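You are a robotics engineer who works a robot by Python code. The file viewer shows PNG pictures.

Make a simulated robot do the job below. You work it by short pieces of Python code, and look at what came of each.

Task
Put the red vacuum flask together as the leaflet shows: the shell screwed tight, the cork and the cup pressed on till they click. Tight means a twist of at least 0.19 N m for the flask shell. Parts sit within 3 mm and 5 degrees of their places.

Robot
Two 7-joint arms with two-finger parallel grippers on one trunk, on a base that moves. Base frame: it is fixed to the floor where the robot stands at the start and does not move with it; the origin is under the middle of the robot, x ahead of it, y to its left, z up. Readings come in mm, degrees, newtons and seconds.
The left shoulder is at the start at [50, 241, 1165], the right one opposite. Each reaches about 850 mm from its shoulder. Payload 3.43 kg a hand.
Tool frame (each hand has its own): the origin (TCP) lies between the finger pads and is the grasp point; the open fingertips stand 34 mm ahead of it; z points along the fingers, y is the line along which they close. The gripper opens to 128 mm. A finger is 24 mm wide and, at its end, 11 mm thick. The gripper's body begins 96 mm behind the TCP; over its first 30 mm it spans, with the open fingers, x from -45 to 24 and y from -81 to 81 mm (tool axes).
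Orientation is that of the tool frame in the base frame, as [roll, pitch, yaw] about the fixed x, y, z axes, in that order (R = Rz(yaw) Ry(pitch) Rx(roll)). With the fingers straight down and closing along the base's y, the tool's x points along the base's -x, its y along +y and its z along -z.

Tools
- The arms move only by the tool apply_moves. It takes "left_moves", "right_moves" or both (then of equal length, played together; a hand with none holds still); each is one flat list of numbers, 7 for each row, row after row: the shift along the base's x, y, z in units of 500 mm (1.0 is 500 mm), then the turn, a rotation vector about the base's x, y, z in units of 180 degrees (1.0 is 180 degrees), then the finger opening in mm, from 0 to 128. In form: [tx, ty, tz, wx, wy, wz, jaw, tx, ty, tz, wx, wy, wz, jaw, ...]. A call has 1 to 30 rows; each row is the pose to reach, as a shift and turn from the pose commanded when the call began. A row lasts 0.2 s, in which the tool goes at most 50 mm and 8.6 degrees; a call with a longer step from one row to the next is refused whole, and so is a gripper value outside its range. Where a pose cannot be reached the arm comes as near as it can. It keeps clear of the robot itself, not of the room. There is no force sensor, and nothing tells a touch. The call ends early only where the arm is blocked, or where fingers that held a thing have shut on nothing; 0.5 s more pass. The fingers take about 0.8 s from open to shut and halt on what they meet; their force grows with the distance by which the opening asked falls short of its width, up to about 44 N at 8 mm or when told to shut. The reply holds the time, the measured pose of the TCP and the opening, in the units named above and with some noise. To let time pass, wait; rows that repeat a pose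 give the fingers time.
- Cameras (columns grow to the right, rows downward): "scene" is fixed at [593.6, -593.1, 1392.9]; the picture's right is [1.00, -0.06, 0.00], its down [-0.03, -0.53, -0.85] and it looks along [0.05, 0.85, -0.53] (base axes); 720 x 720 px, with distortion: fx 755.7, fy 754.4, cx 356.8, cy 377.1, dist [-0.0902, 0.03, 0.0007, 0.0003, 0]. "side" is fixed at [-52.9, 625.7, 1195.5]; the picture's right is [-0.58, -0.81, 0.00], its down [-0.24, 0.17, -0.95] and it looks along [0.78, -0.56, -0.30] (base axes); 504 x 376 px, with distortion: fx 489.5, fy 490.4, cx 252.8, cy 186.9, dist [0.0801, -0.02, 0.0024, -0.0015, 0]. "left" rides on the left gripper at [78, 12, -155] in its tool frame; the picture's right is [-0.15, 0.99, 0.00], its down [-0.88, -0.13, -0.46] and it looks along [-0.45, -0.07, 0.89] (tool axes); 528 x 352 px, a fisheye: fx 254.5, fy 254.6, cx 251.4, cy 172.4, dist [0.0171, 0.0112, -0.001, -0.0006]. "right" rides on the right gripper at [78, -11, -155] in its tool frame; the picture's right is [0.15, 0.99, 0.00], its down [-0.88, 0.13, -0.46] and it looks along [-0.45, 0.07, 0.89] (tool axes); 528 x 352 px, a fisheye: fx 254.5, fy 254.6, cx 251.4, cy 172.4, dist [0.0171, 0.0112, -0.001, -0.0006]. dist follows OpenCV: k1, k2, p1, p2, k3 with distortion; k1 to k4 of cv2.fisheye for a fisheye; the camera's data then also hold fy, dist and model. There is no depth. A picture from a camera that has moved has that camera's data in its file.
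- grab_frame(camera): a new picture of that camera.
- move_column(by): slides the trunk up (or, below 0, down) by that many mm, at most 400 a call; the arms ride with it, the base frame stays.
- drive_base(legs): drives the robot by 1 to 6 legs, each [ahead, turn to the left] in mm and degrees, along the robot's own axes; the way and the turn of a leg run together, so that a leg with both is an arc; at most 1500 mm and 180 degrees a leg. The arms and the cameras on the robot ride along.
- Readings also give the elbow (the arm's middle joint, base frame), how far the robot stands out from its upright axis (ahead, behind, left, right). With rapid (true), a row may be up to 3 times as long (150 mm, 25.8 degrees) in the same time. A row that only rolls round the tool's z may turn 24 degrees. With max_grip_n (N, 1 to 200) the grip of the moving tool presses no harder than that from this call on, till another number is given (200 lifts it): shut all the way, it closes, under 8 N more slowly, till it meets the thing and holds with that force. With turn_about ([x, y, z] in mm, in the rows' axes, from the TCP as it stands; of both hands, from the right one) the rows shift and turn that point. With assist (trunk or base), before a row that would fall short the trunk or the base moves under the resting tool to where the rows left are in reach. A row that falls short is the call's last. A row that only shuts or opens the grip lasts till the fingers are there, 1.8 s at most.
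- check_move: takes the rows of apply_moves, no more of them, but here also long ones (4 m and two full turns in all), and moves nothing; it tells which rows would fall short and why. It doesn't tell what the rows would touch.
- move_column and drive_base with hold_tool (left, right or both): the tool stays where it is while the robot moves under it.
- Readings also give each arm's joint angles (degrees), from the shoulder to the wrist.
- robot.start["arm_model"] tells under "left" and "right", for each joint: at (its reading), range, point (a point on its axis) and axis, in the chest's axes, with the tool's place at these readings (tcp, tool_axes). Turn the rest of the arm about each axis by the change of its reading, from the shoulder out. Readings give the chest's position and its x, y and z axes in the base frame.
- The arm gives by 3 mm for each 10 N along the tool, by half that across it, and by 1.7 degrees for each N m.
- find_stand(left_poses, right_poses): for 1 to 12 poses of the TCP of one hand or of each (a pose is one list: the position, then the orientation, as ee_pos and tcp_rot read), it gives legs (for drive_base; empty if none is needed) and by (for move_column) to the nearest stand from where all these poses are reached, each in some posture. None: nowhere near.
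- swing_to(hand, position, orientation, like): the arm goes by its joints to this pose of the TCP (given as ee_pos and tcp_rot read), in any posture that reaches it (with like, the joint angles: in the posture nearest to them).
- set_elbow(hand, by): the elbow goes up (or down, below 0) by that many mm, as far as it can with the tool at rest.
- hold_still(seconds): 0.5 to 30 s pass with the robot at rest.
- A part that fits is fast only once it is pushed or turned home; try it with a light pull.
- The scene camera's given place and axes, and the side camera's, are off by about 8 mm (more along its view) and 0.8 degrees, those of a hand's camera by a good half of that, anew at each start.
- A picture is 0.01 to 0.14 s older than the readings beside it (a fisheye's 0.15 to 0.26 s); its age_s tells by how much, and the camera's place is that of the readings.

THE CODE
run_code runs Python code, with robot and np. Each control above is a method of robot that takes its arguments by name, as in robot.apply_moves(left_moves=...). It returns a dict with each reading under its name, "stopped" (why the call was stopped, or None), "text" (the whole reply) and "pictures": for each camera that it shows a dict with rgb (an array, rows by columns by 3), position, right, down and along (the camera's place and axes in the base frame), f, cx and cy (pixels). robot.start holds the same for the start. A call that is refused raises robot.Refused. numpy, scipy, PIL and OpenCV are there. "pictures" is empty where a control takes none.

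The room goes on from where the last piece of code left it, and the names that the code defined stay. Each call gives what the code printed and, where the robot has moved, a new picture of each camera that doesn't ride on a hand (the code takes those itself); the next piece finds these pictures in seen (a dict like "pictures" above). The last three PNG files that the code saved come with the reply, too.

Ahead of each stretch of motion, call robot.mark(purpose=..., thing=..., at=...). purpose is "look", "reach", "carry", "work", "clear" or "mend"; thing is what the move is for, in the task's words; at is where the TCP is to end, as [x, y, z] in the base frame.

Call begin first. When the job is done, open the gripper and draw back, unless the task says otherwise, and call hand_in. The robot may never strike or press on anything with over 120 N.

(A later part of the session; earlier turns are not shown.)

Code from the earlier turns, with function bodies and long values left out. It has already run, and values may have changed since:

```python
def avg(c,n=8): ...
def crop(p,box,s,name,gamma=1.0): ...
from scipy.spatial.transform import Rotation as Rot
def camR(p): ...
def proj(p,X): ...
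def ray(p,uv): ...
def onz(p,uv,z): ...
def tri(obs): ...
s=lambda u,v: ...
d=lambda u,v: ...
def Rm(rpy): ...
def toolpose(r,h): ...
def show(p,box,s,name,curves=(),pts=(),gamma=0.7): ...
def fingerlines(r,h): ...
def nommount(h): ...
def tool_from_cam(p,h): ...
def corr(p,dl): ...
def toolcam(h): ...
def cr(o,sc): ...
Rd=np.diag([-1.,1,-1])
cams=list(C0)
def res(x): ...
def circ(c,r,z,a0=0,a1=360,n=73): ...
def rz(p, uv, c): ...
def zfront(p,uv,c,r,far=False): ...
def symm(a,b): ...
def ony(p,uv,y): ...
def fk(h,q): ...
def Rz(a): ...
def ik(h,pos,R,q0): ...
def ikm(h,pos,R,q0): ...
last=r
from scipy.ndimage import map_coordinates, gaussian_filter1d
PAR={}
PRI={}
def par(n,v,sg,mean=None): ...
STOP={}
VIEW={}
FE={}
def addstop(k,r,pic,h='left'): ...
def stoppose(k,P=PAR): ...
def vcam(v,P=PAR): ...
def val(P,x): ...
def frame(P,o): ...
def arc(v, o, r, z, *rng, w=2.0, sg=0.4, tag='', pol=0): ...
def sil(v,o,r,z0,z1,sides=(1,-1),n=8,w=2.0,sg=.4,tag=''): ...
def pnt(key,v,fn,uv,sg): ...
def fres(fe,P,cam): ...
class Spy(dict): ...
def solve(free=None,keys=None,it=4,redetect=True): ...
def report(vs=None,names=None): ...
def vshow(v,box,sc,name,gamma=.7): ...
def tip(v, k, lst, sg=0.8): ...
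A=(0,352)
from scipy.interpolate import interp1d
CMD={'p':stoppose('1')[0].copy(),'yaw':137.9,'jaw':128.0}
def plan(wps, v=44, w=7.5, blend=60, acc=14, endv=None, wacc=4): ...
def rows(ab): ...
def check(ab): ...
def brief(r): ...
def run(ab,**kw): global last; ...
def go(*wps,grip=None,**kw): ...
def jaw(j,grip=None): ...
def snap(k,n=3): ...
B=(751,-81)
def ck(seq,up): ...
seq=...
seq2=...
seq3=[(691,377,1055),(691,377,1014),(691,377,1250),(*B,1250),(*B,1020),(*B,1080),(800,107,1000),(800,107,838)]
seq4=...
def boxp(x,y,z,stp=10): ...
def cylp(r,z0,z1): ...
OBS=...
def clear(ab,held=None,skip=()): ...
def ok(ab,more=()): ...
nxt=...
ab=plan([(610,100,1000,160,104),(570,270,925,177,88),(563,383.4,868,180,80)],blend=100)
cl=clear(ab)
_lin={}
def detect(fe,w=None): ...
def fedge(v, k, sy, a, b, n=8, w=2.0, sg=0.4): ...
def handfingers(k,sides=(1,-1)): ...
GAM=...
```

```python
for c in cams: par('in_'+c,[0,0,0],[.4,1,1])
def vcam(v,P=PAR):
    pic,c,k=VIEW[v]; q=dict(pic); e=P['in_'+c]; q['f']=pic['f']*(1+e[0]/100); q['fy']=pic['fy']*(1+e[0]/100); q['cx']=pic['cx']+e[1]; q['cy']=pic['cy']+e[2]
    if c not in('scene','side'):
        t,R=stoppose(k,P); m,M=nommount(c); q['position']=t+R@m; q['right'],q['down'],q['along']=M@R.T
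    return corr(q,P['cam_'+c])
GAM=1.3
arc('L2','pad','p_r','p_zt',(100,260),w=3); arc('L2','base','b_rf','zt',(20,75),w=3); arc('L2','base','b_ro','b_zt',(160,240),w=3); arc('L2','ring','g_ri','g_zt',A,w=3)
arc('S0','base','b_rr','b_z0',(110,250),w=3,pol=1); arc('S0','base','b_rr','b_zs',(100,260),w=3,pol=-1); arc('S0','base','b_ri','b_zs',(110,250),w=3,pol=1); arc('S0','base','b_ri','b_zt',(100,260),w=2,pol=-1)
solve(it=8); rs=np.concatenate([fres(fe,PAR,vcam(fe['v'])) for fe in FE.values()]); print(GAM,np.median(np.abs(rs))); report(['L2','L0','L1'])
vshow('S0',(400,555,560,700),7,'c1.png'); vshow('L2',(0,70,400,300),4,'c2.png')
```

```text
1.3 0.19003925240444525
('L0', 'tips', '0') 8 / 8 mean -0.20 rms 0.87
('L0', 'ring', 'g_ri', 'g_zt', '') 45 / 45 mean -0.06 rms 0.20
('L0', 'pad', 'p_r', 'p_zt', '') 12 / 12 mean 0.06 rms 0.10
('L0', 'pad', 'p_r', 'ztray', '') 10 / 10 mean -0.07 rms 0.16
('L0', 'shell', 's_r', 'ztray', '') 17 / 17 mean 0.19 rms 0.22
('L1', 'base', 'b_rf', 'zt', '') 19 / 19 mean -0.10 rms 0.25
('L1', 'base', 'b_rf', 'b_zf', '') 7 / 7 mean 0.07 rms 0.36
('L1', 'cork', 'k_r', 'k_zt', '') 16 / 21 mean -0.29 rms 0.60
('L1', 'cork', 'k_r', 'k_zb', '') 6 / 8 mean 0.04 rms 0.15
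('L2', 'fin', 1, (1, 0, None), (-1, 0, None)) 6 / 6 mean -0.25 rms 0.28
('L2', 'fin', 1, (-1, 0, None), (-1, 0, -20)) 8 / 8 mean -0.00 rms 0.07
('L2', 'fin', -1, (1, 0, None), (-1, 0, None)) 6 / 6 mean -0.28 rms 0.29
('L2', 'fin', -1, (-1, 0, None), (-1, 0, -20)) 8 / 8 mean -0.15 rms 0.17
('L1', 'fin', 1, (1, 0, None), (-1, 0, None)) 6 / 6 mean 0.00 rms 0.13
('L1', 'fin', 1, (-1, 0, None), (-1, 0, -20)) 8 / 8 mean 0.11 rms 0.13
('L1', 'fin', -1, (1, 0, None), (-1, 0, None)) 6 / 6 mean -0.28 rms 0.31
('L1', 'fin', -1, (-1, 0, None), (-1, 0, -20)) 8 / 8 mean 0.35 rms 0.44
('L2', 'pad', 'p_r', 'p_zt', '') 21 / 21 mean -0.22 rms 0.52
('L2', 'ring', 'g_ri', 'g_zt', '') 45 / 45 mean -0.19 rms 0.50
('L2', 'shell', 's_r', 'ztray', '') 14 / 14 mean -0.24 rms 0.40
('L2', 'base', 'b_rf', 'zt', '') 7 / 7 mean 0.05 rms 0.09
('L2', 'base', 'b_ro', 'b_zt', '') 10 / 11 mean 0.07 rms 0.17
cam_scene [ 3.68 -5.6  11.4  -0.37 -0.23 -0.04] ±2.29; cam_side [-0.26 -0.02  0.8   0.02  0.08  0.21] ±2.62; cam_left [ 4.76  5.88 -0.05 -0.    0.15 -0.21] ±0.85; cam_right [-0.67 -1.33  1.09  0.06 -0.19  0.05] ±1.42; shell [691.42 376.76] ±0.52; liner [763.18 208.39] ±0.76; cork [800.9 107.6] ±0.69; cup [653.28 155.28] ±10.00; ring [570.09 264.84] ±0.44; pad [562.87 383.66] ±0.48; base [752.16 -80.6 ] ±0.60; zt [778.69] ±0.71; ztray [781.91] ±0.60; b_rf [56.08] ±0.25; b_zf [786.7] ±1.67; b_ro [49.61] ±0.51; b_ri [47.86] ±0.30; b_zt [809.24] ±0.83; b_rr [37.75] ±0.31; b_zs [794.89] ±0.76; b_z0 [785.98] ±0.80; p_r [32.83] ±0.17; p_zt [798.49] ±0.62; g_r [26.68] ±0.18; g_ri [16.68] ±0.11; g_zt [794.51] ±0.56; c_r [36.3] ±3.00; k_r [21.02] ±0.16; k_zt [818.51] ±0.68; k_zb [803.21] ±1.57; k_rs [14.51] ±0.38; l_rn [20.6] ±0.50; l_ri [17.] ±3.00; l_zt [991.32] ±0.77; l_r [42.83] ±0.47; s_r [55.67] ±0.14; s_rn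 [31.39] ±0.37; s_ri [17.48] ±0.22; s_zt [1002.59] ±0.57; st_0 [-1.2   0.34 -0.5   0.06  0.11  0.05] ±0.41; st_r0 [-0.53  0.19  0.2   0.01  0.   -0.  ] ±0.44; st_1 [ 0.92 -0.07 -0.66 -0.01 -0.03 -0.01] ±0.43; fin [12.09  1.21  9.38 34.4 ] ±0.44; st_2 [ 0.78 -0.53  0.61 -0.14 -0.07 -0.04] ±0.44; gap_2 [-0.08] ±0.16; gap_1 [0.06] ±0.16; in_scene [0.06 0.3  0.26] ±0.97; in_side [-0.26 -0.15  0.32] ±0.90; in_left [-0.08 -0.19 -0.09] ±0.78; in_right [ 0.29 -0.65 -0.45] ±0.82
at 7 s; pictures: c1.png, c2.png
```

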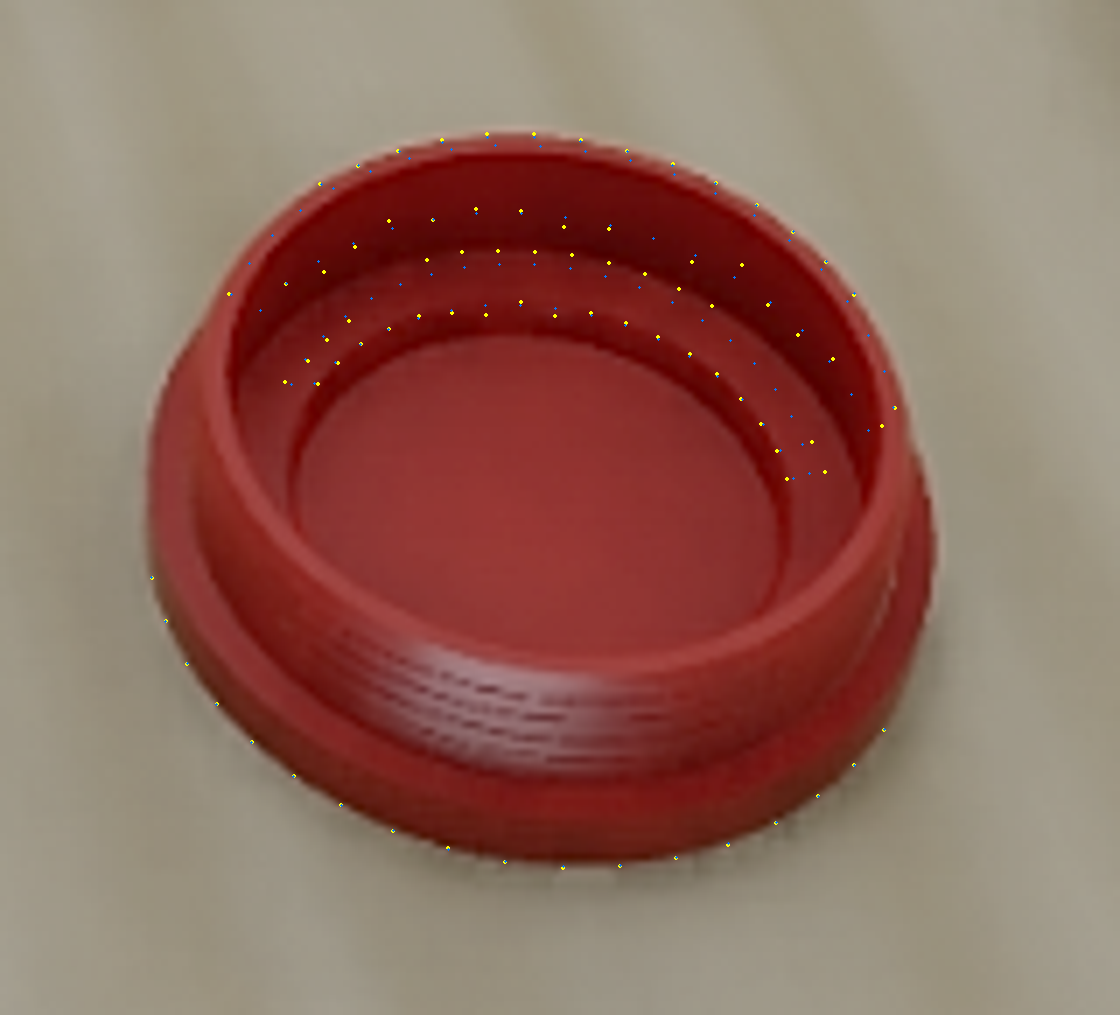

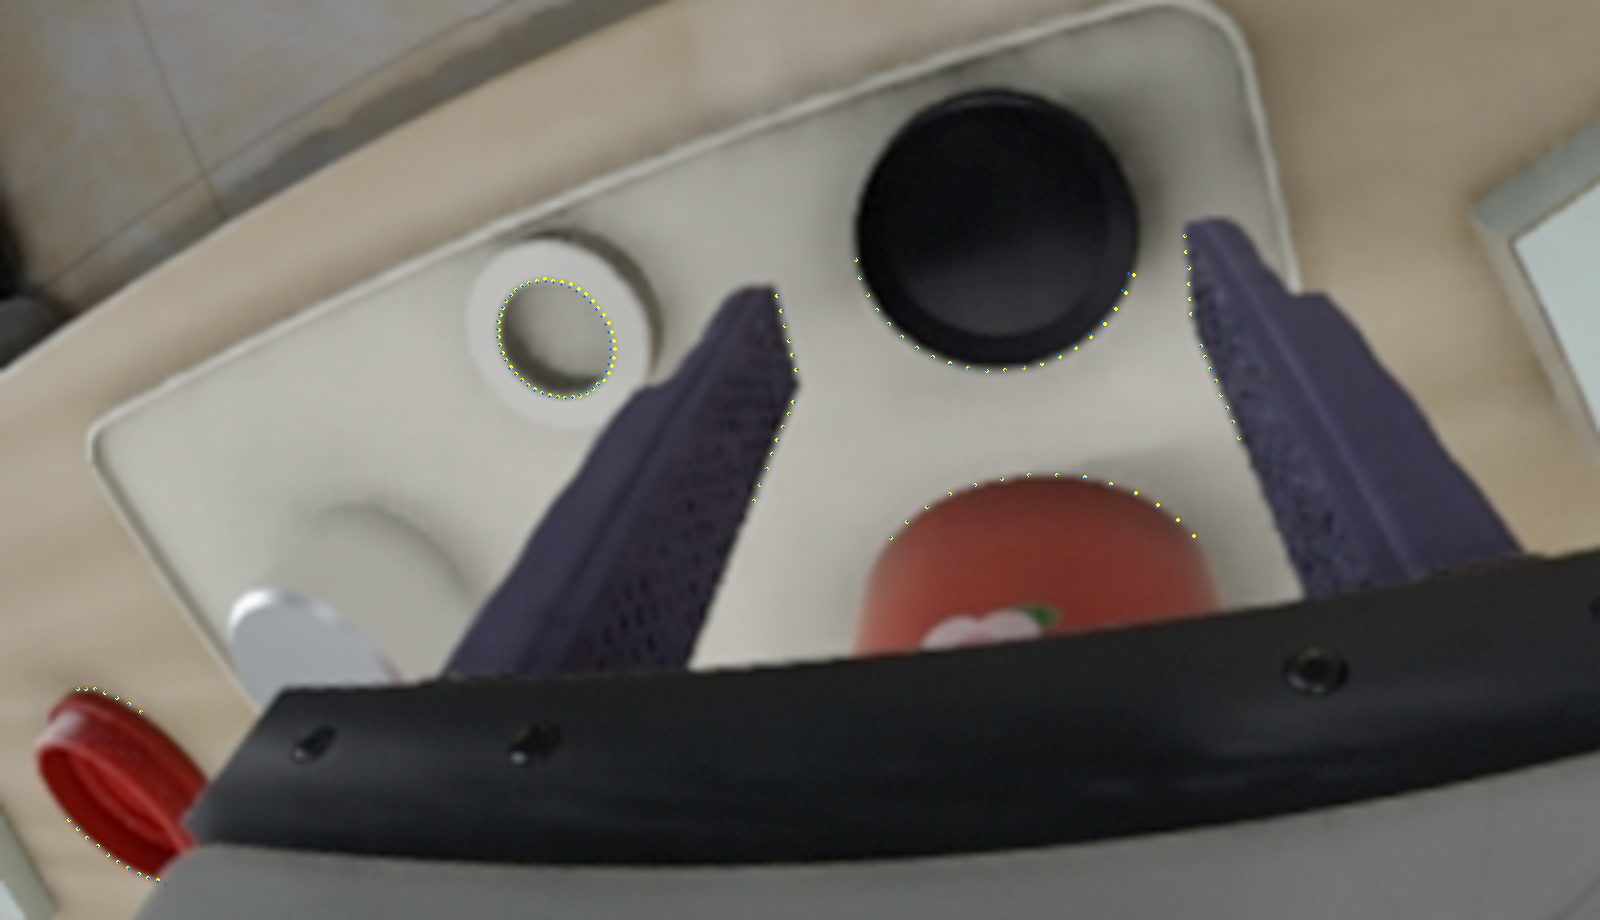

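```python
for n,v in dict(b_ri=46,b_rr=35.5,b_zs=791,b_z0=783).items(): PAR[n][:]=v
for c in cams: par('in_'+c,[0,0,0],[.1,.4,.4])
arc('S0','base','b_rr','b_z0',(110,250),w=2.5,pol=-1); arc('S0','base','b_rr','b_zs',(100,260),w=2.5,pol=1); arc('S0','base','b_ri','b_zs',(110,250),w=2.5,pol=-1); arc('S0','base','b_ri','b_zt',(100,260),w=2,pol=1)
for k in STOP: PRI['st_'+k]=(np.zeros(6),np.array([.8,.8,.8,.2,.2,.2]))
solve(it=8); rs=np.concatenate([fres(fe,PAR,vcam(fe['v'])) for fe in FE.values()]); print(GAM,np.median(np.abs(rs))); report(['L2','L0','L1','D2','S2'])
vshow('S0',(400,555,560,700),7,'c1.png')
```

```text
1.3 0.10854266242264331
('L0', 'tips', '0') 8 / 8 mean -0.21 rms 0.81
('L0', 'ring', 'g_ri', 'g_zt', '') 45 / 45 mean -0.06 rms 0.14
('L0', 'pad', 'p_r', 'p_zt', '') 12 / 12 mean 0.09 rms 0.14
('L0', 'pad', 'p_r', 'ztray', '') 10 / 10 mean -0.03 rms 0.12
('L0', 'shell', 's_r', 'ztray', '') 17 / 17 mean 0.13 rms 0.16
('L1', 'base', 'b_rf', 'zt', '') 19 / 19 mean -0.01 rms 0.17
('L1', 'base', 'b_rf', 'b_zf', '') 7 / 7 mean 0.04 rms 0.35
('L1', 'cork', 'k_r', 'k_zt', '') 17 / 21 mean -0.11 rms 0.49
('L1', 'cork', 'k_r', 'k_zb', '') 4 / 8 mean 0.15 rms 0.19
('L2', 'fin', 1, (1, 0, None), (-1, 0, None)) 6 / 6 mean -0.24 rms 0.27
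('L2', 'fin', 1, (-1, 0, None), (-1, 0, -20)) 8 / 8 mean 0.00 rms 0.07
('L2', 'fin', -1, (1, 0, None), (-1, 0, None)) 6 / 6 mean -0.25 rms 0.27
('L2', 'fin', -1, (-1, 0, None), (-1, 0, -20)) 8 / 8 mean -0.22 rms 0.24
('L1', 'fin', 1, (1, 0, None), (-1, 0, None)) 6 / 6 mean 0.01 rms 0.13
('L1', 'fin', 1, (-1, 0, None), (-1, 0, -20)) 8 / 8 mean 0.05 rms 0.07
('L1', 'fin', -1, (1, 0, None), (-1, 0, None)) 6 / 6 mean -0.15 rms 0.19
('L1', 'fin', -1, (-1, 0, None), (-1, 0, -20)) 8 / 8 mean 0.31 rms 0.39
('L2', 'pad', 'p_r', 'p_zt', '') 21 / 21 mean -0.16 rms 0.41
('L2', 'ring', 'g_ri', 'g_zt', '') 45 / 45 mean -0.21 rms 0.57
('L2', 'shell', 's_r', 'ztray', '') 14 / 14 mean -0.14 rms 0.22
('L2', 'base', 'b_rf', 'zt', '') 7 / 7 mean 0.05 rms 0.14
('L2', 'base', 'b_ro', 'b_zt', '') 10 / 11 mean -0.03 rms 0.20
('S2', 'fin', -1, (1, 1, None), (-1, 1, None)) 8 / 8 mean 0.03 rms 0.09
('S2', 'fin', -1, (1, 0.5, 20), (1, 0.5, -5)) 8 / 8 mean 0.49 rms 0.73
('S2', 'fin', -1, (-1, 0, 20), (-1, 0, -5)) 8 / 8 mean -0.03 rms 0.13
('D2', 'fin', -1, (1, 0, None), (-1, 0, None)) 8 / 8 mean 0.91 rms 0.91
('D2', 'fin', -1, (-1, 0, None), (-1, 0, -5)) 8 / 8 mean 0.36 rms 0.38
('D2', 'fin', 1, (1, 0, None), (1, 0, -20)) 8 / 8 mean 0.18 rms 0.29
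cam_scene [ 3.86 -5.5  12.24 -0.4  -0.18  0.  ] ±1.77; cam_side [-0.81  1.59 -1.65 -0.12  0.03  0.22] ±1.60; cam_left [ 4.4   5.57  0.38  0.08 -0.01 -0.26] ±0.73; cam_right [-0.24 -1.25  2.15  0.14 -0.2   0.08] ±1.07; shell [691.07 376.77] ±0.72; liner [762.91 208.44] ±0.86; cork [800.55 107.21] ±0.81; cup [653.28 155.28] ±10.00; ring [569.89 264.94] ±0.61; pad [562.59 383.73] ±0.69; base [751.86 -80.9 ] ±0.78; zt [779.46] ±0.76; ztray [782.12] ±0.70; b_rf [55.83] ±0.27; b_zf [788.39] ±1.72; b_ro [49.13] ±0.44; b_ri [45.95] ±0.23; b_zt [810.66] ±0.82; b_rr [35.7] ±0.23; b_zs [789.73] ±0.77; b_z0 [782.04] ±0.80; p_r [32.89] ±0.17; p_zt [798.56] ±0.71; g_r [26.65] ±0.18; g_ri [16.65] ±0.11; g_zt [794.6] ±0.63; c_r [36.3] ±3.00; k_r [20.88] ±0.16; k_zt [819.32] ±0.73; k_zb [805.16] ±2.00; k_rs [14.01] ±0.40; l_rn [20.77] ±0.48; l_ri [17.] ±3.00; l_zt [991.9] ±0.78; l_r [42.81] ±0.48; s_r [55.63] ±0.15; s_rn [31.41] ±0.37; s_ri [17.48] ±0.21; s_zt [1002.72] ±0.62; st_0 [-0.97 -0.15 -0.64  0.13  0.24  0.05] ±0.65; st_r0 [-0.56  0.13  0.26  0.07 -0.03  0.02] ±0.65; st_1 [ 0.89  0.   -0.57  0.03  0.02 -0.03] ±0.65; fin [12.01  1.    9.69 34.33] ±0.45; st_2 [ 0.58 -0.21  0.2  -0.55 -0.2  -0.2 ] ±0.66; gap_2 [-0.04] ±0.16; gap_1 [-0.] ±0.16; in_scene [0.01 0.02 0.04] ±0.40; in_side [-0.01 -0.09  0.13] ±0.39; in_left [ 0.07  0.08 -0.02] ±0.38; in_right [ 0.02 -0.11 -0.1 ] ±0.39
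at 7 s; pictures: c1.png
```

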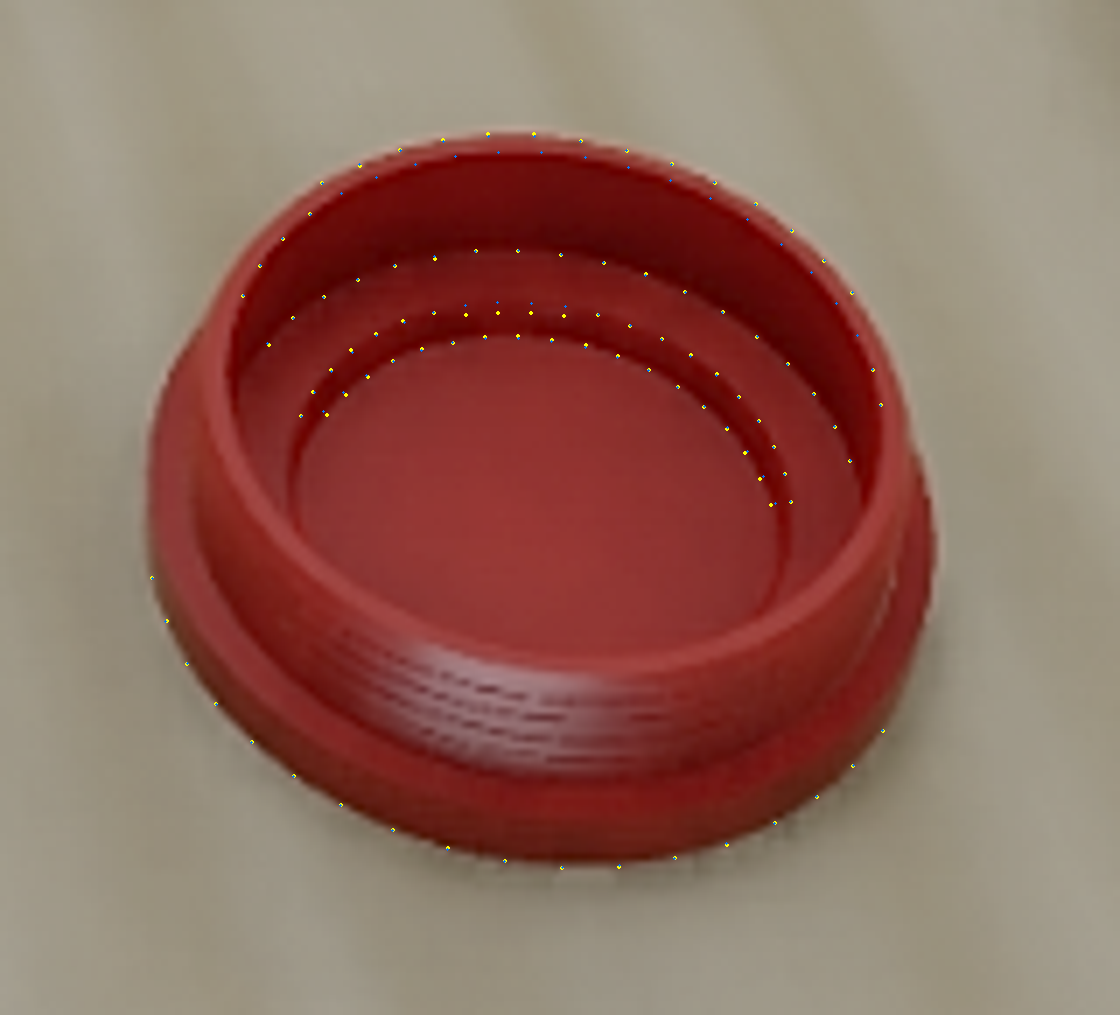

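```python
SP=np.array([1,1,1,.45,.45,.45])
for k in STOP: PRI['st_'+k]=(np.zeros(6),SP)
def addstop(k,r,pic,h='left'):
    t1,R1_,g=toolpose(r,h); t2,R2=tool_from_cam(pic,h)
    STOP[k]=((t1+t2)/2,Rot.from_matrix([R1_,R2]).mean().as_matrix(),g); par('st_'+k,np.zeros(6),SP)
solve(it=6); report([],['pad','base','ring','p_zt','p_r','st_0','st_1','st_2','cam_left'])
t,R=stoppose('2'); tipc=t+R@[0,0,34]; print('tip centre',tipc)
dv=np.r_[PAR['pad'],PAR['p_zt'][0]-6]-tipc; print(dv)
go((*(CMD['p']+dv),180,76),acc=8)
jaw(0,grip=12)
snap('3'); c=vcam('L3'); show(c,(130,70,370,250),6,'c1.png',[proj(c,circ(PAR['pad'],33,799))]); show(vcam('D3'),(80,240,240,360),7,'c2.png')
```

```text
pad [562.53 383.78] ±0.84; base [751.64 -80.94] ±0.91; ring [569.83 265.04] ±0.74; p_zt [798.48] ±0.76; p_r [32.9] ±0.17; st_0 [-0.87 -0.31 -0.82  0.13  0.3  -0.07] ±0.81; st_1 [ 0.79 -0.14 -0.54  0.03  0.1  -0.09] ±0.79; st_2 [ 0.58 -0.   -0.08 -0.77 -0.22 -0.35] ±0.81; cam_left [ 3.92  5.54  0.77  0.09 -0.14 -0.23] ±0.78
tip centre [564.21 382.49 833.36]
[ -1.68   1.29 -40.88]
t 8.3 stopped None pos [561.0, 384.8, 825.3] rot [179.9, -0.1, 179.8] gap 77.6 q [-57.3, 17.6, 80.9, 112.3, 61.4, -102.8, -8.9] chest z 1163.9 | cmd [561.32 384.69 827.12] 180.0 76.0
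t 9.7 stopped None pos [561.2, 384.6, 825.4] rot [179.9, -0.1, 179.8] gap 65.8 q [-57.4, 17.6, 80.8, 112.3, 61.4, -102.8, -8.9] chest z 1163.9 | cmd [561.32 384.69 827.12] 180.0 0.0
snap 3 cam-derived [561.97 384.7  827.16] [-179.98    0.04  179.82]
at 10 s; pictures: scene, side, c1.png, c2.png
```

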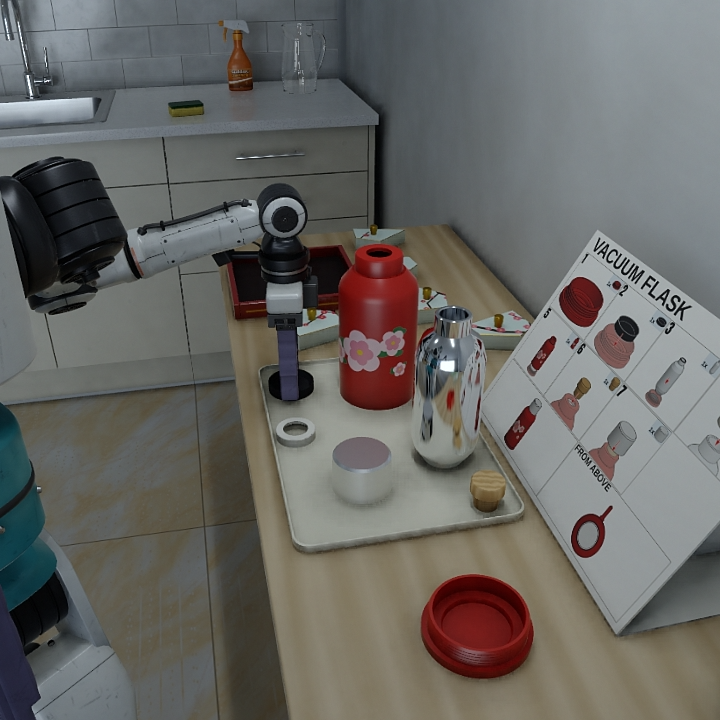

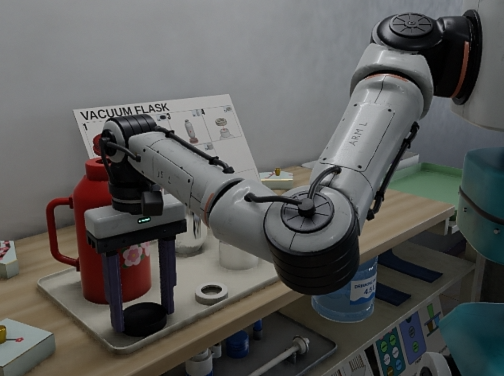

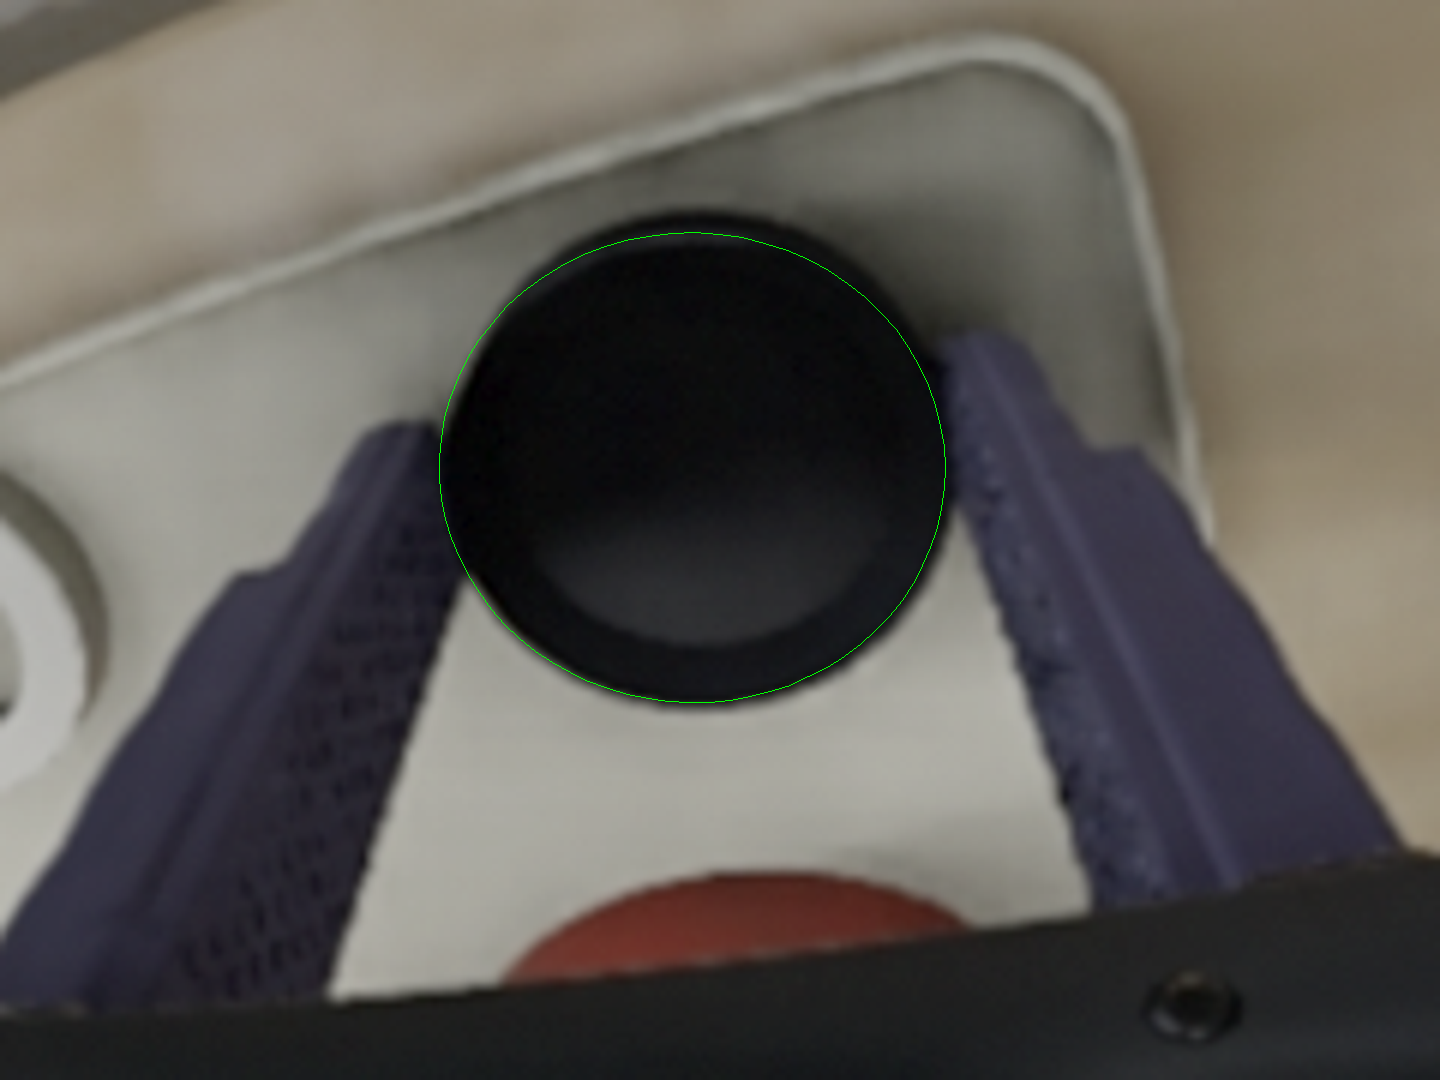

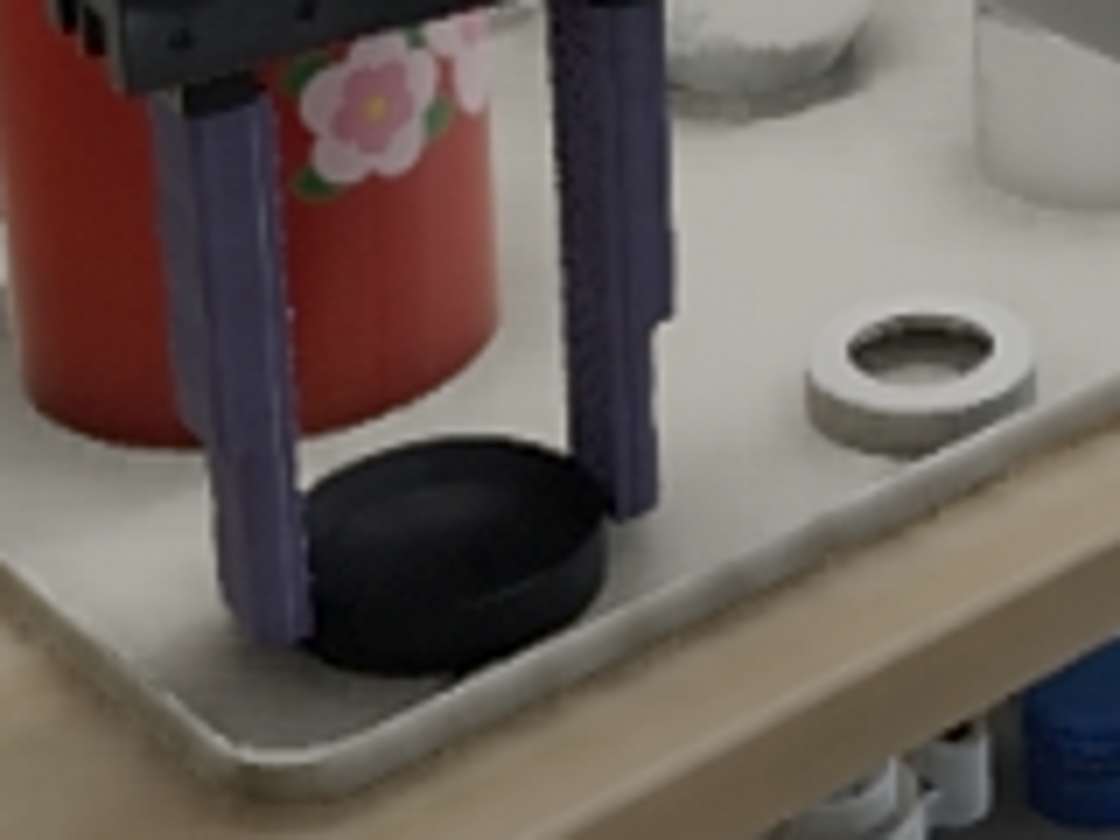

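```python
def heldf(k,name):
    def f(P):
        t,R=stoppose(k,P); h=P[name]; return t+R@h[:3],R@Rd@Rot.from_rotvec(np.radians([h[3],h[4],0])).as_matrix()
    return f
par('h_pad',[0,0,28,0,0],[3,.5,2,.7,.7])
handfingers('3')
for k in [k for k in FE if k[0]=='L3' and k[1]=='fin' and k[4][2] is None]: del FE[k]
hf=heldf('3','h_pad'); ph=lambda P:P['ztray'][0]-P['p_zt'][0]
arc('L3',hf,'p_r',0,(125,230),w=3); arc('L3',hf,'p_r',ph,(-40,40),w=3,tag='b'); arc('L3','shell','s_r','ztray',(-45,45),w=3); arc('L3','ring','g_ri','g_zt',A,w=4)
arc('D3',hf,'p_r',0,(140,230)); arc('D3',hf,'p_r',ph,(-40,10),tag='b'); arc('S3',hf,'p_r',0,(100,150),(210,260)); arc('S3',hf,'p_r',ph,(-75,-30),(30,75),tag='b')
solve(it=5); report(['L3','D3','S3'],['h_pad','st_3','st_2','cam_left','base'])
PADH=cylp(34,27,45)
ab=plan([(562,384,890,180,0),(582,270,905,180,0),(655,120,905,180,0),(751.6,-81,890,180,0),(751.6,-81,866,180,0)],blend=[40,60,80,20],v=40); print(clear(ab,PADH))
seq=[(*B,843),(*B,1000),(763,208,1045),(763,208,1005),(763,208,1060),(*B,1060),(*B,1015)]
ok(ab,[(*x,180,60) for x in seq])
```

```text
('L3', 'fin', 1, (-1, 0, None), (-1, 0, -20)) 8 / 8 mean -0.02 rms 0.13
('L3', 'fin', -1, (-1, 0, None), (-1, 0, -20)) 8 / 8 mean -0.18 rms 0.20
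('L3', 'held', 'p_r', '', '') 14 / 14 mean -0.11 rms 0.14
('L3', 'held', 'p_r', '', 'b') 11 / 11 mean -0.08 rms 0.15
('L3', 'shell', 's_r', 'ztray', '') 12 / 12 mean -0.23 rms 0.70
('L3', 'ring', 'g_ri', 'g_zt', '') 45 / 45 mean -0.12 rms 0.20
('D3', 'held', 'p_r', '', '') 12 / 12 mean 0.07 rms 0.13
('D3', 'held', 'p_r', '', 'b') 6 / 7 mean -0.19 rms 0.35
('S3', 'held', 'p_r', '', '') 14 / 14 mean -0.07 rms 0.12
('S3', 'held', 'p_r', '', 'b') 12 / 12 mean 0.01 rms 0.09
h_pad [-1.41  0.25 26.12 -0.35  0.01] ±0.71; st_3 [-0.34  0.85 -1.29 -0.04 -0.16 -0.08] ±0.67; st_2 [ 0.81 -0.53  0.56 -0.75 -0.19 -0.42] ±0.63; cam_left [ 4.11  5.39  1.36  0.1  -0.11 -0.2 ] ±0.68; base [751.6  -81.06] ±0.85
{'shell': 27, 'liner': 47, 'cup': 25, 'cork': 79, 'base': 11, 'ring': 57, 'leaflet': 104}
18 every row is in reach
at 10 s; pictures: scene, side
```

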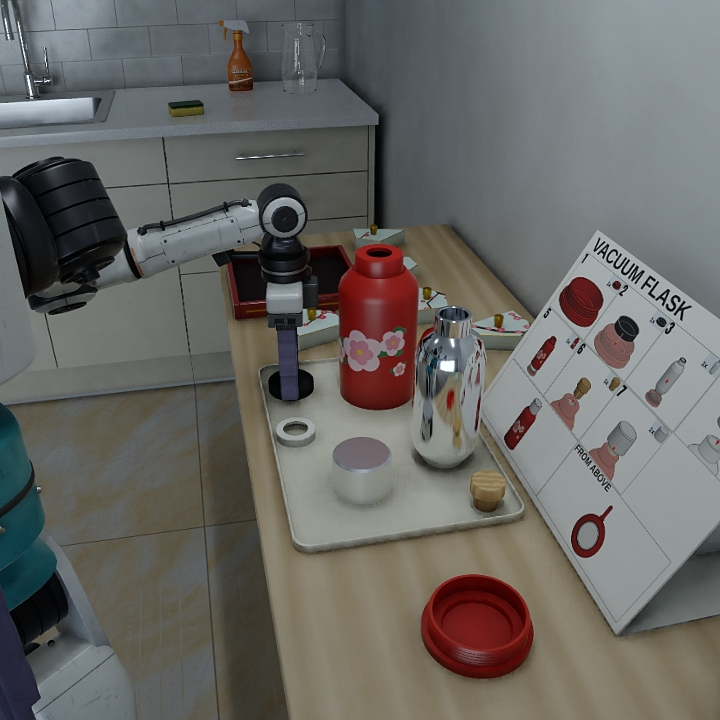

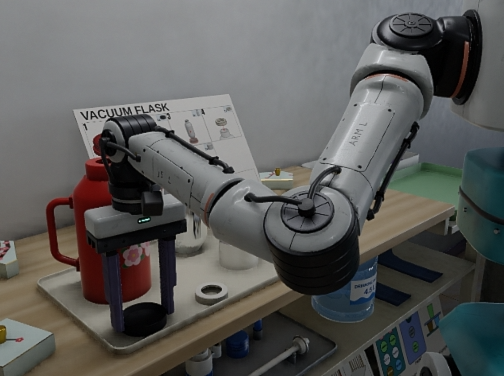

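```python
robot.mark(purpose="carry",thing="black pad into the flask base",at=[751,-81,846])
ab=plan([(562,384,890,180,0),(582,270,908,180,0),(655,120,908,180,0),(750.3,-81.3,890,180,0),(750.3,-81.3,864,180,0)],blend=[40,60,80,20],v=40)
if ok(ab):
    run(ab); snap('4'); c=vcam('L4'); show(c,(130,50,370,250),5,'c1.png',[proj(c,circ(PAR['base'],49.1,810.6))]); c=vcam('S4'); show(c,(390,500,580,700),6,'c2.png',[proj(c,circ(PAR['base'],49.1,810.6))])
```

```text
18 every row is in reach
t 14.3 stopped stopped in row 18 (left hand): the held thing left the tool; the commanded pose is now the measured one pos [752.4, -81.5, 863.8] rot [-179.8, -0.2, 180.0] gap 54.4 q [-55.2, 122.6, 30.9, 102.9, 103.6, -58.9, 74.2] chest z 1164.1 | cmd [750.3 -81.3 864. ] 180.0 0.0
time_s: 14.3
left_ee_pos: [752.4, -81.5, 863.8]
left_tcp_rot: [-179.8, -0.2, 180.0]
left_finger_gap: 54.4
left_joint angles: [-55.2, 122.6, 30.9, 102.9, 103.6, -58.9, 74.2]
left_elbow: [662.5, 161.1, 1249.1]
right_ee_pos: [419.5, -436.5, 1113.3]
right_tcp_rot: [180.0, -0.1, 137.9]
right_finger_gap: 127.9
right_joint angles: [108.5, 29.1, -79.8, 95.7, -71.2, 106.9, -109.1]
right_elbow: [161.7, -559.6, 1256.7]
left joints allow a turn about the tool's z of: [240.0, -100.0]
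trunk travel left (down, up): [-336.0, 65.0]
robot x, y, heading: [176.3, -68.0, -42.1]
stands out: [495.0, 280.0, 570.0, 439.0]
chest position: [178.4, -68.6, 1164.1]
chest axes: [[0.7422, -0.6702, 0.0], [0.6702, 0.7422, 0.0], [0.0, 0.0, 1.0]]
stopped in row 18 (left hand): the held thing left the tool; the commanded pose is now the measured one
Traceback (most recent call last):
  File "code24", line 5, in <module>
    run(ab); snap('4'); c=vcam('L4'); show(c,(130,50,370,250),5,'c1.png',[proj(c,circ(PAR['base'],49.1,810.6))]); c=vcam('S4'); show(c,(390,500,580,700),6,'c2.png',[proj(c,circ(PAR['base'],49.1,810.6))])
    ~~~^^^^
  File "code14", line 30, in run
    if r['stopped']: print(r['text']); raise RuntimeError('stopped')
                                       ^^^^^^^^^^^^^^^^^^^^^^^^^^^^^
RuntimeError: stopped
at 15 s; pictures: scene, side
```

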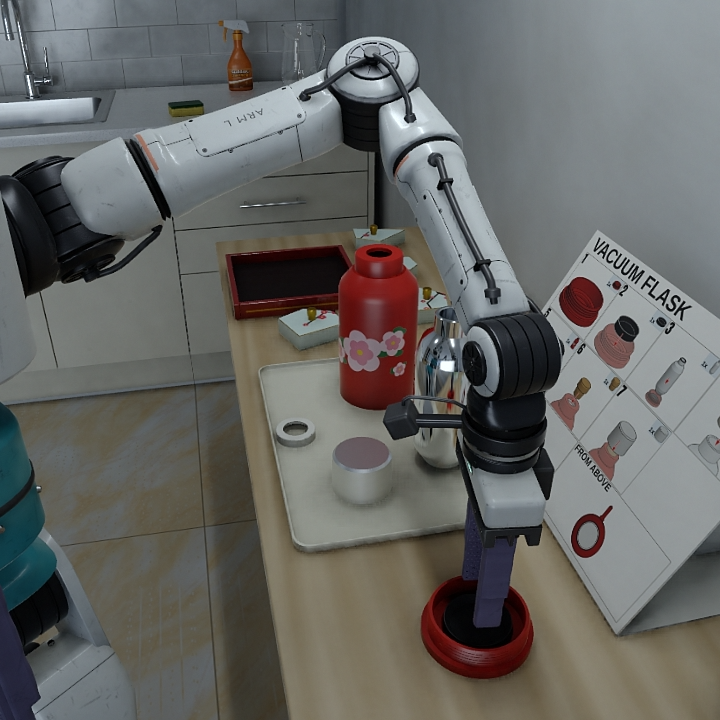

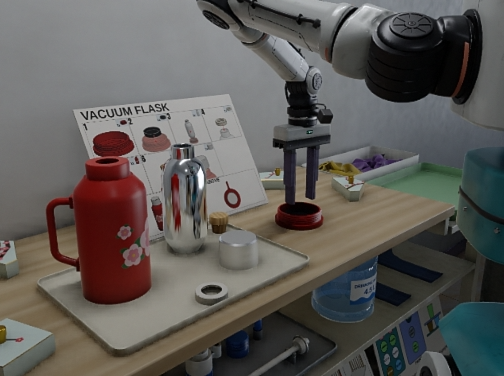

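```python
CMD['p']=np.array(last['left_ee_pos'],float); CMD['yaw']=180.0
snap('4'); c=vcam('L4'); show(c,(130,50,370,250),6,'c1.png',[proj(c,circ(PAR['base'],49.1,810.6))],gamma=.5); c=vcam('S4'); show(c,(400,555,560,700),7,'c2.png',[proj(c,circ(PAR['base'],49.1,810.6)),proj(c,circ(PAR['base'],33.2,799))],gamma=.5)
```

```text
snap 4 cam-derived [750.87 -82.4  865.6 ] [-179.75   -0.11  179.91]
at 17 s; pictures: c1.png, c2.png
```

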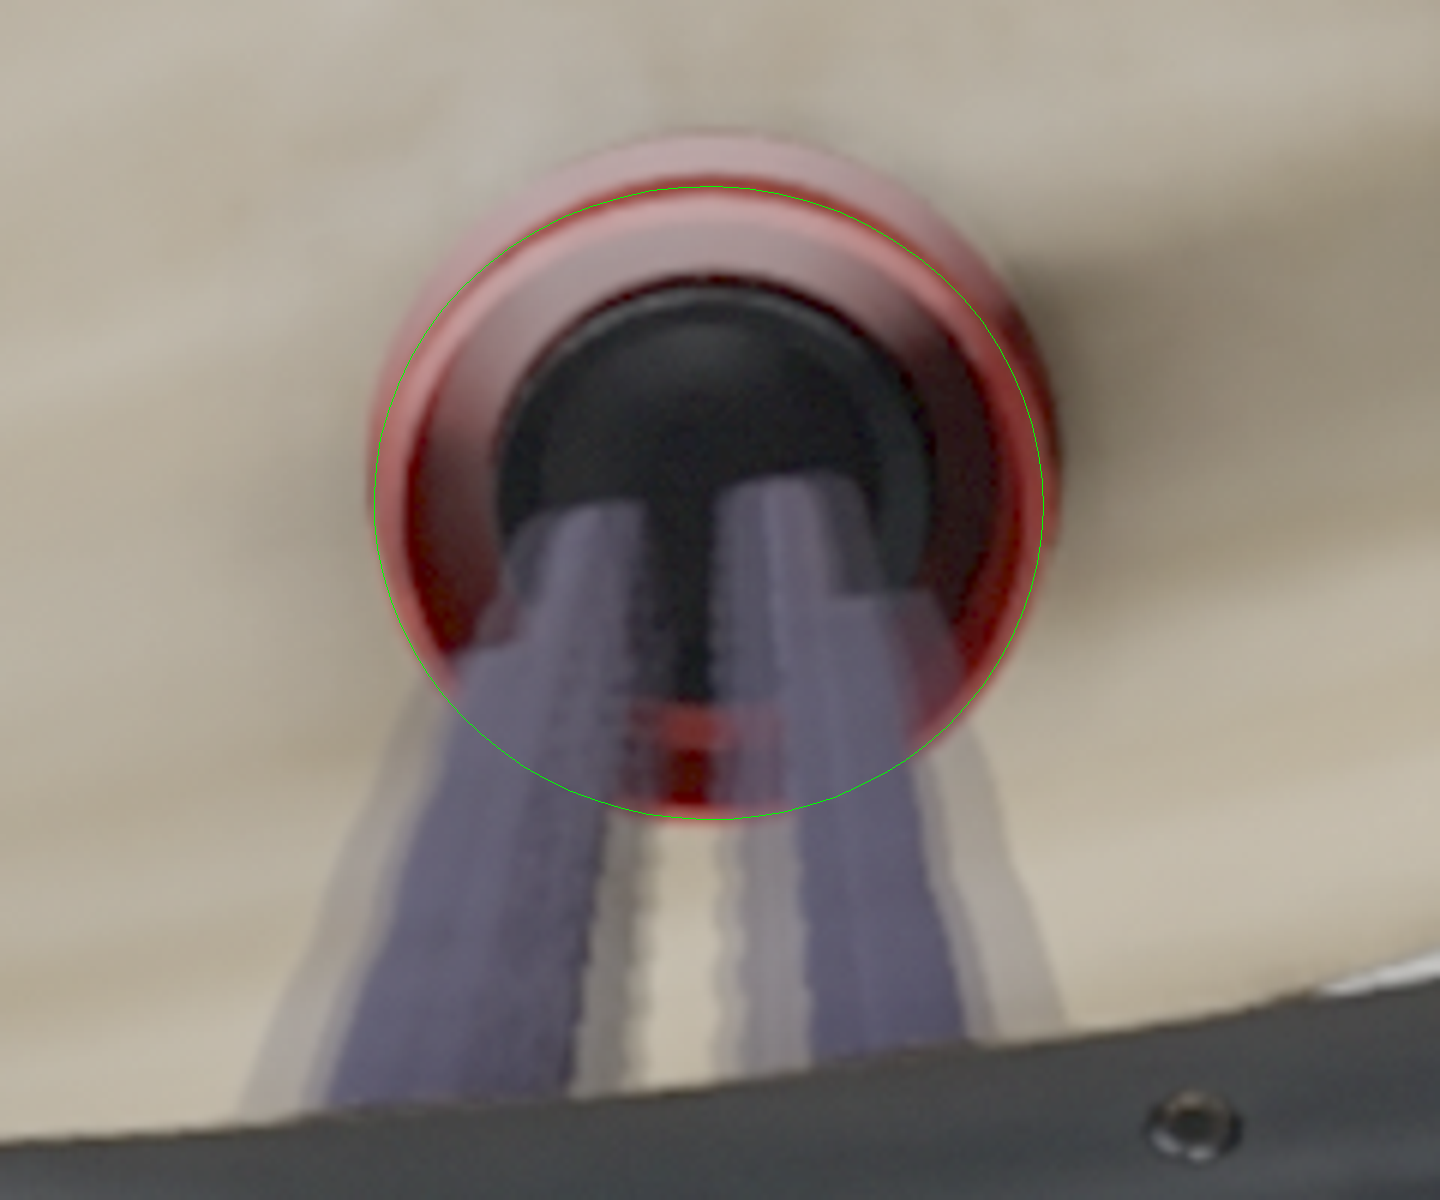

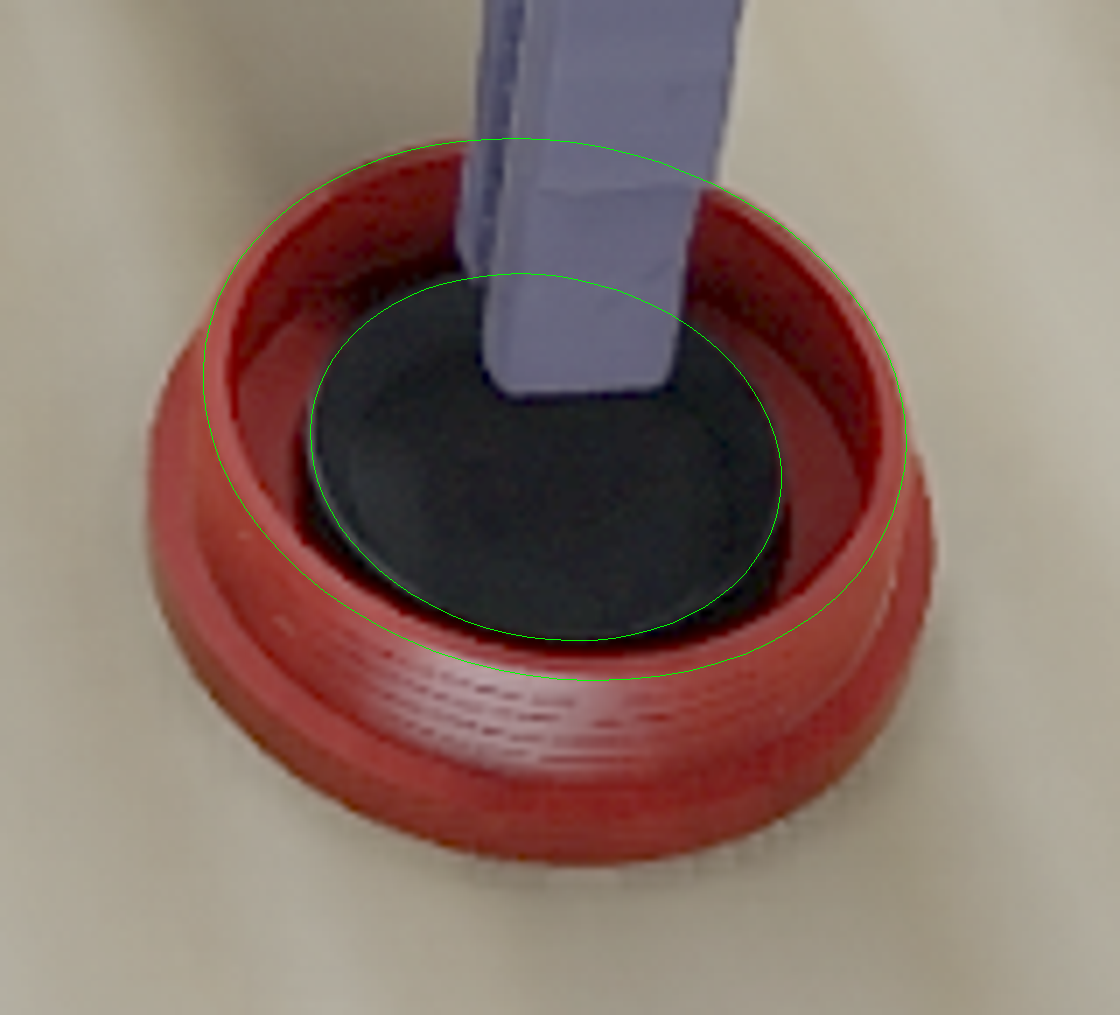

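```python
snap('5'); 
par('pad2',np.r_[PAR['base'],799,0,0],[3,3,3,3,3])
def wf(name): return lambda P:(P[name][:3],Rot.from_rotvec(np.radians([P[name][3],P[name][4],0])).as_matrix())
arc('L5','base','b_rf','b_zf',(-85,-30),(30,85),w=3); arc('L5','base','b_ro','b_zt',(105,145),(215,255),w=3); arc('L5','base','b_ri','b_zt',(70,140),(220,290),w=2.5,pol=1); arc('L5','base','b_rr','b_zs',(-60,60),w=2.5,pol=1)
arc('L5','cork','k_r','k_zt',(100,260),w=3); arc('L5','cork','k_rs','ztray',(-60,60),w=3)
arc('S5','base','b_rf','zt',(-70,70)); arc('S5',wf('pad2'),'p_r',0,(90,130),(200,270)); arc('L5',wf('pad2'),'p_r',0,(-50,10),pol=-1); arc('S5',wf('pad2'),'p_r',0,(-80,-30),pol=-1,tag='n')
fedge('S5','5',-1,(1,1,None),(-1,1,None),w=3); STOP['5']=(*STOP['5'][:2],0.0); fedge('S5','5',-1,(1,0,15),(1,0,-8),w=3)
solve(it=6); report(['L5','S5'],['pad2','base','st_5','b_zt','b_zf','b_z0','zt','cam_left','liner']); print(stoppose('5')[0])
vshow('L5',(100,0,528,260),3,'c1.png',.6); vshow('S5',(400,555,560,700),7,'c2.png',.45); vshow('S0',(400,295,500,480),7,'c3.png',.8)
```

```text
snap 5 cam-derived [750.87 -82.4  865.6 ] [-179.75   -0.11  179.91]
('L5', 'base', 'b_rf', 'b_zf', '') 12 / 14 mean 0.08 rms 0.21
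('L5', 'base', 'b_ro', 'b_zt', '') 8 / 12 mean 0.12 rms 0.19
('L5', 'base', 'b_ri', 'b_zt', '') 10 / 18 mean 0.12 rms 0.22
('L5', 'base', 'b_rr', 'b_zs', '') 15 / 16 mean -0.01 rms 0.14
('L5', 'cork', 'k_r', 'k_zt', '') 19 / 21 mean 0.03 rms 1.20
('L5', 'cork', 'k_rs', 'ztray', '') 16 / 16 mean -0.09 rms 0.48
('S5', 'base', 'b_rf', 'zt', '') 18 / 18 mean -0.10 rms 0.14
('S5', 'held', 'p_r', '', '') 12 / 15 mean -0.16 rms 0.55
('L5', 'held', 'p_r', '', '') 6 / 8 mean -0.01 rms 0.07
('S5', 'held', 'p_r', '', 'n') 7 / 7 mean -0.06 rms 0.15
('S5', 'fin', -1, (1, 1, None), (-1, 1, None)) 8 / 8 mean -0.21 rms 0.27
('S5', 'fin', -1, (1, 0, 15), (1, 0, -8)) 8 / 8 mean -0.03 rms 0.14
pad2 [751.18 -81.62 800.72   0.93  -0.43] ±0.91; base [751.52 -81.25] ±0.65; st_5 [-0.17 -1.46 -1.84  0.4   0.18  0.36] ±0.62; b_zt [812.4] ±0.69; b_zf [790.83] ±1.29; b_z0 [783.72] ±0.70; zt [780.33] ±0.67; cam_left [ 3.83  5.54  0.5   0.07 -0.18 -0.27] ±0.64; liner [762.44 207.95] ±0.79
[751.46 -83.41 862.86]
at 17 s; pictures: c1.png, c2.png, c3.png
```

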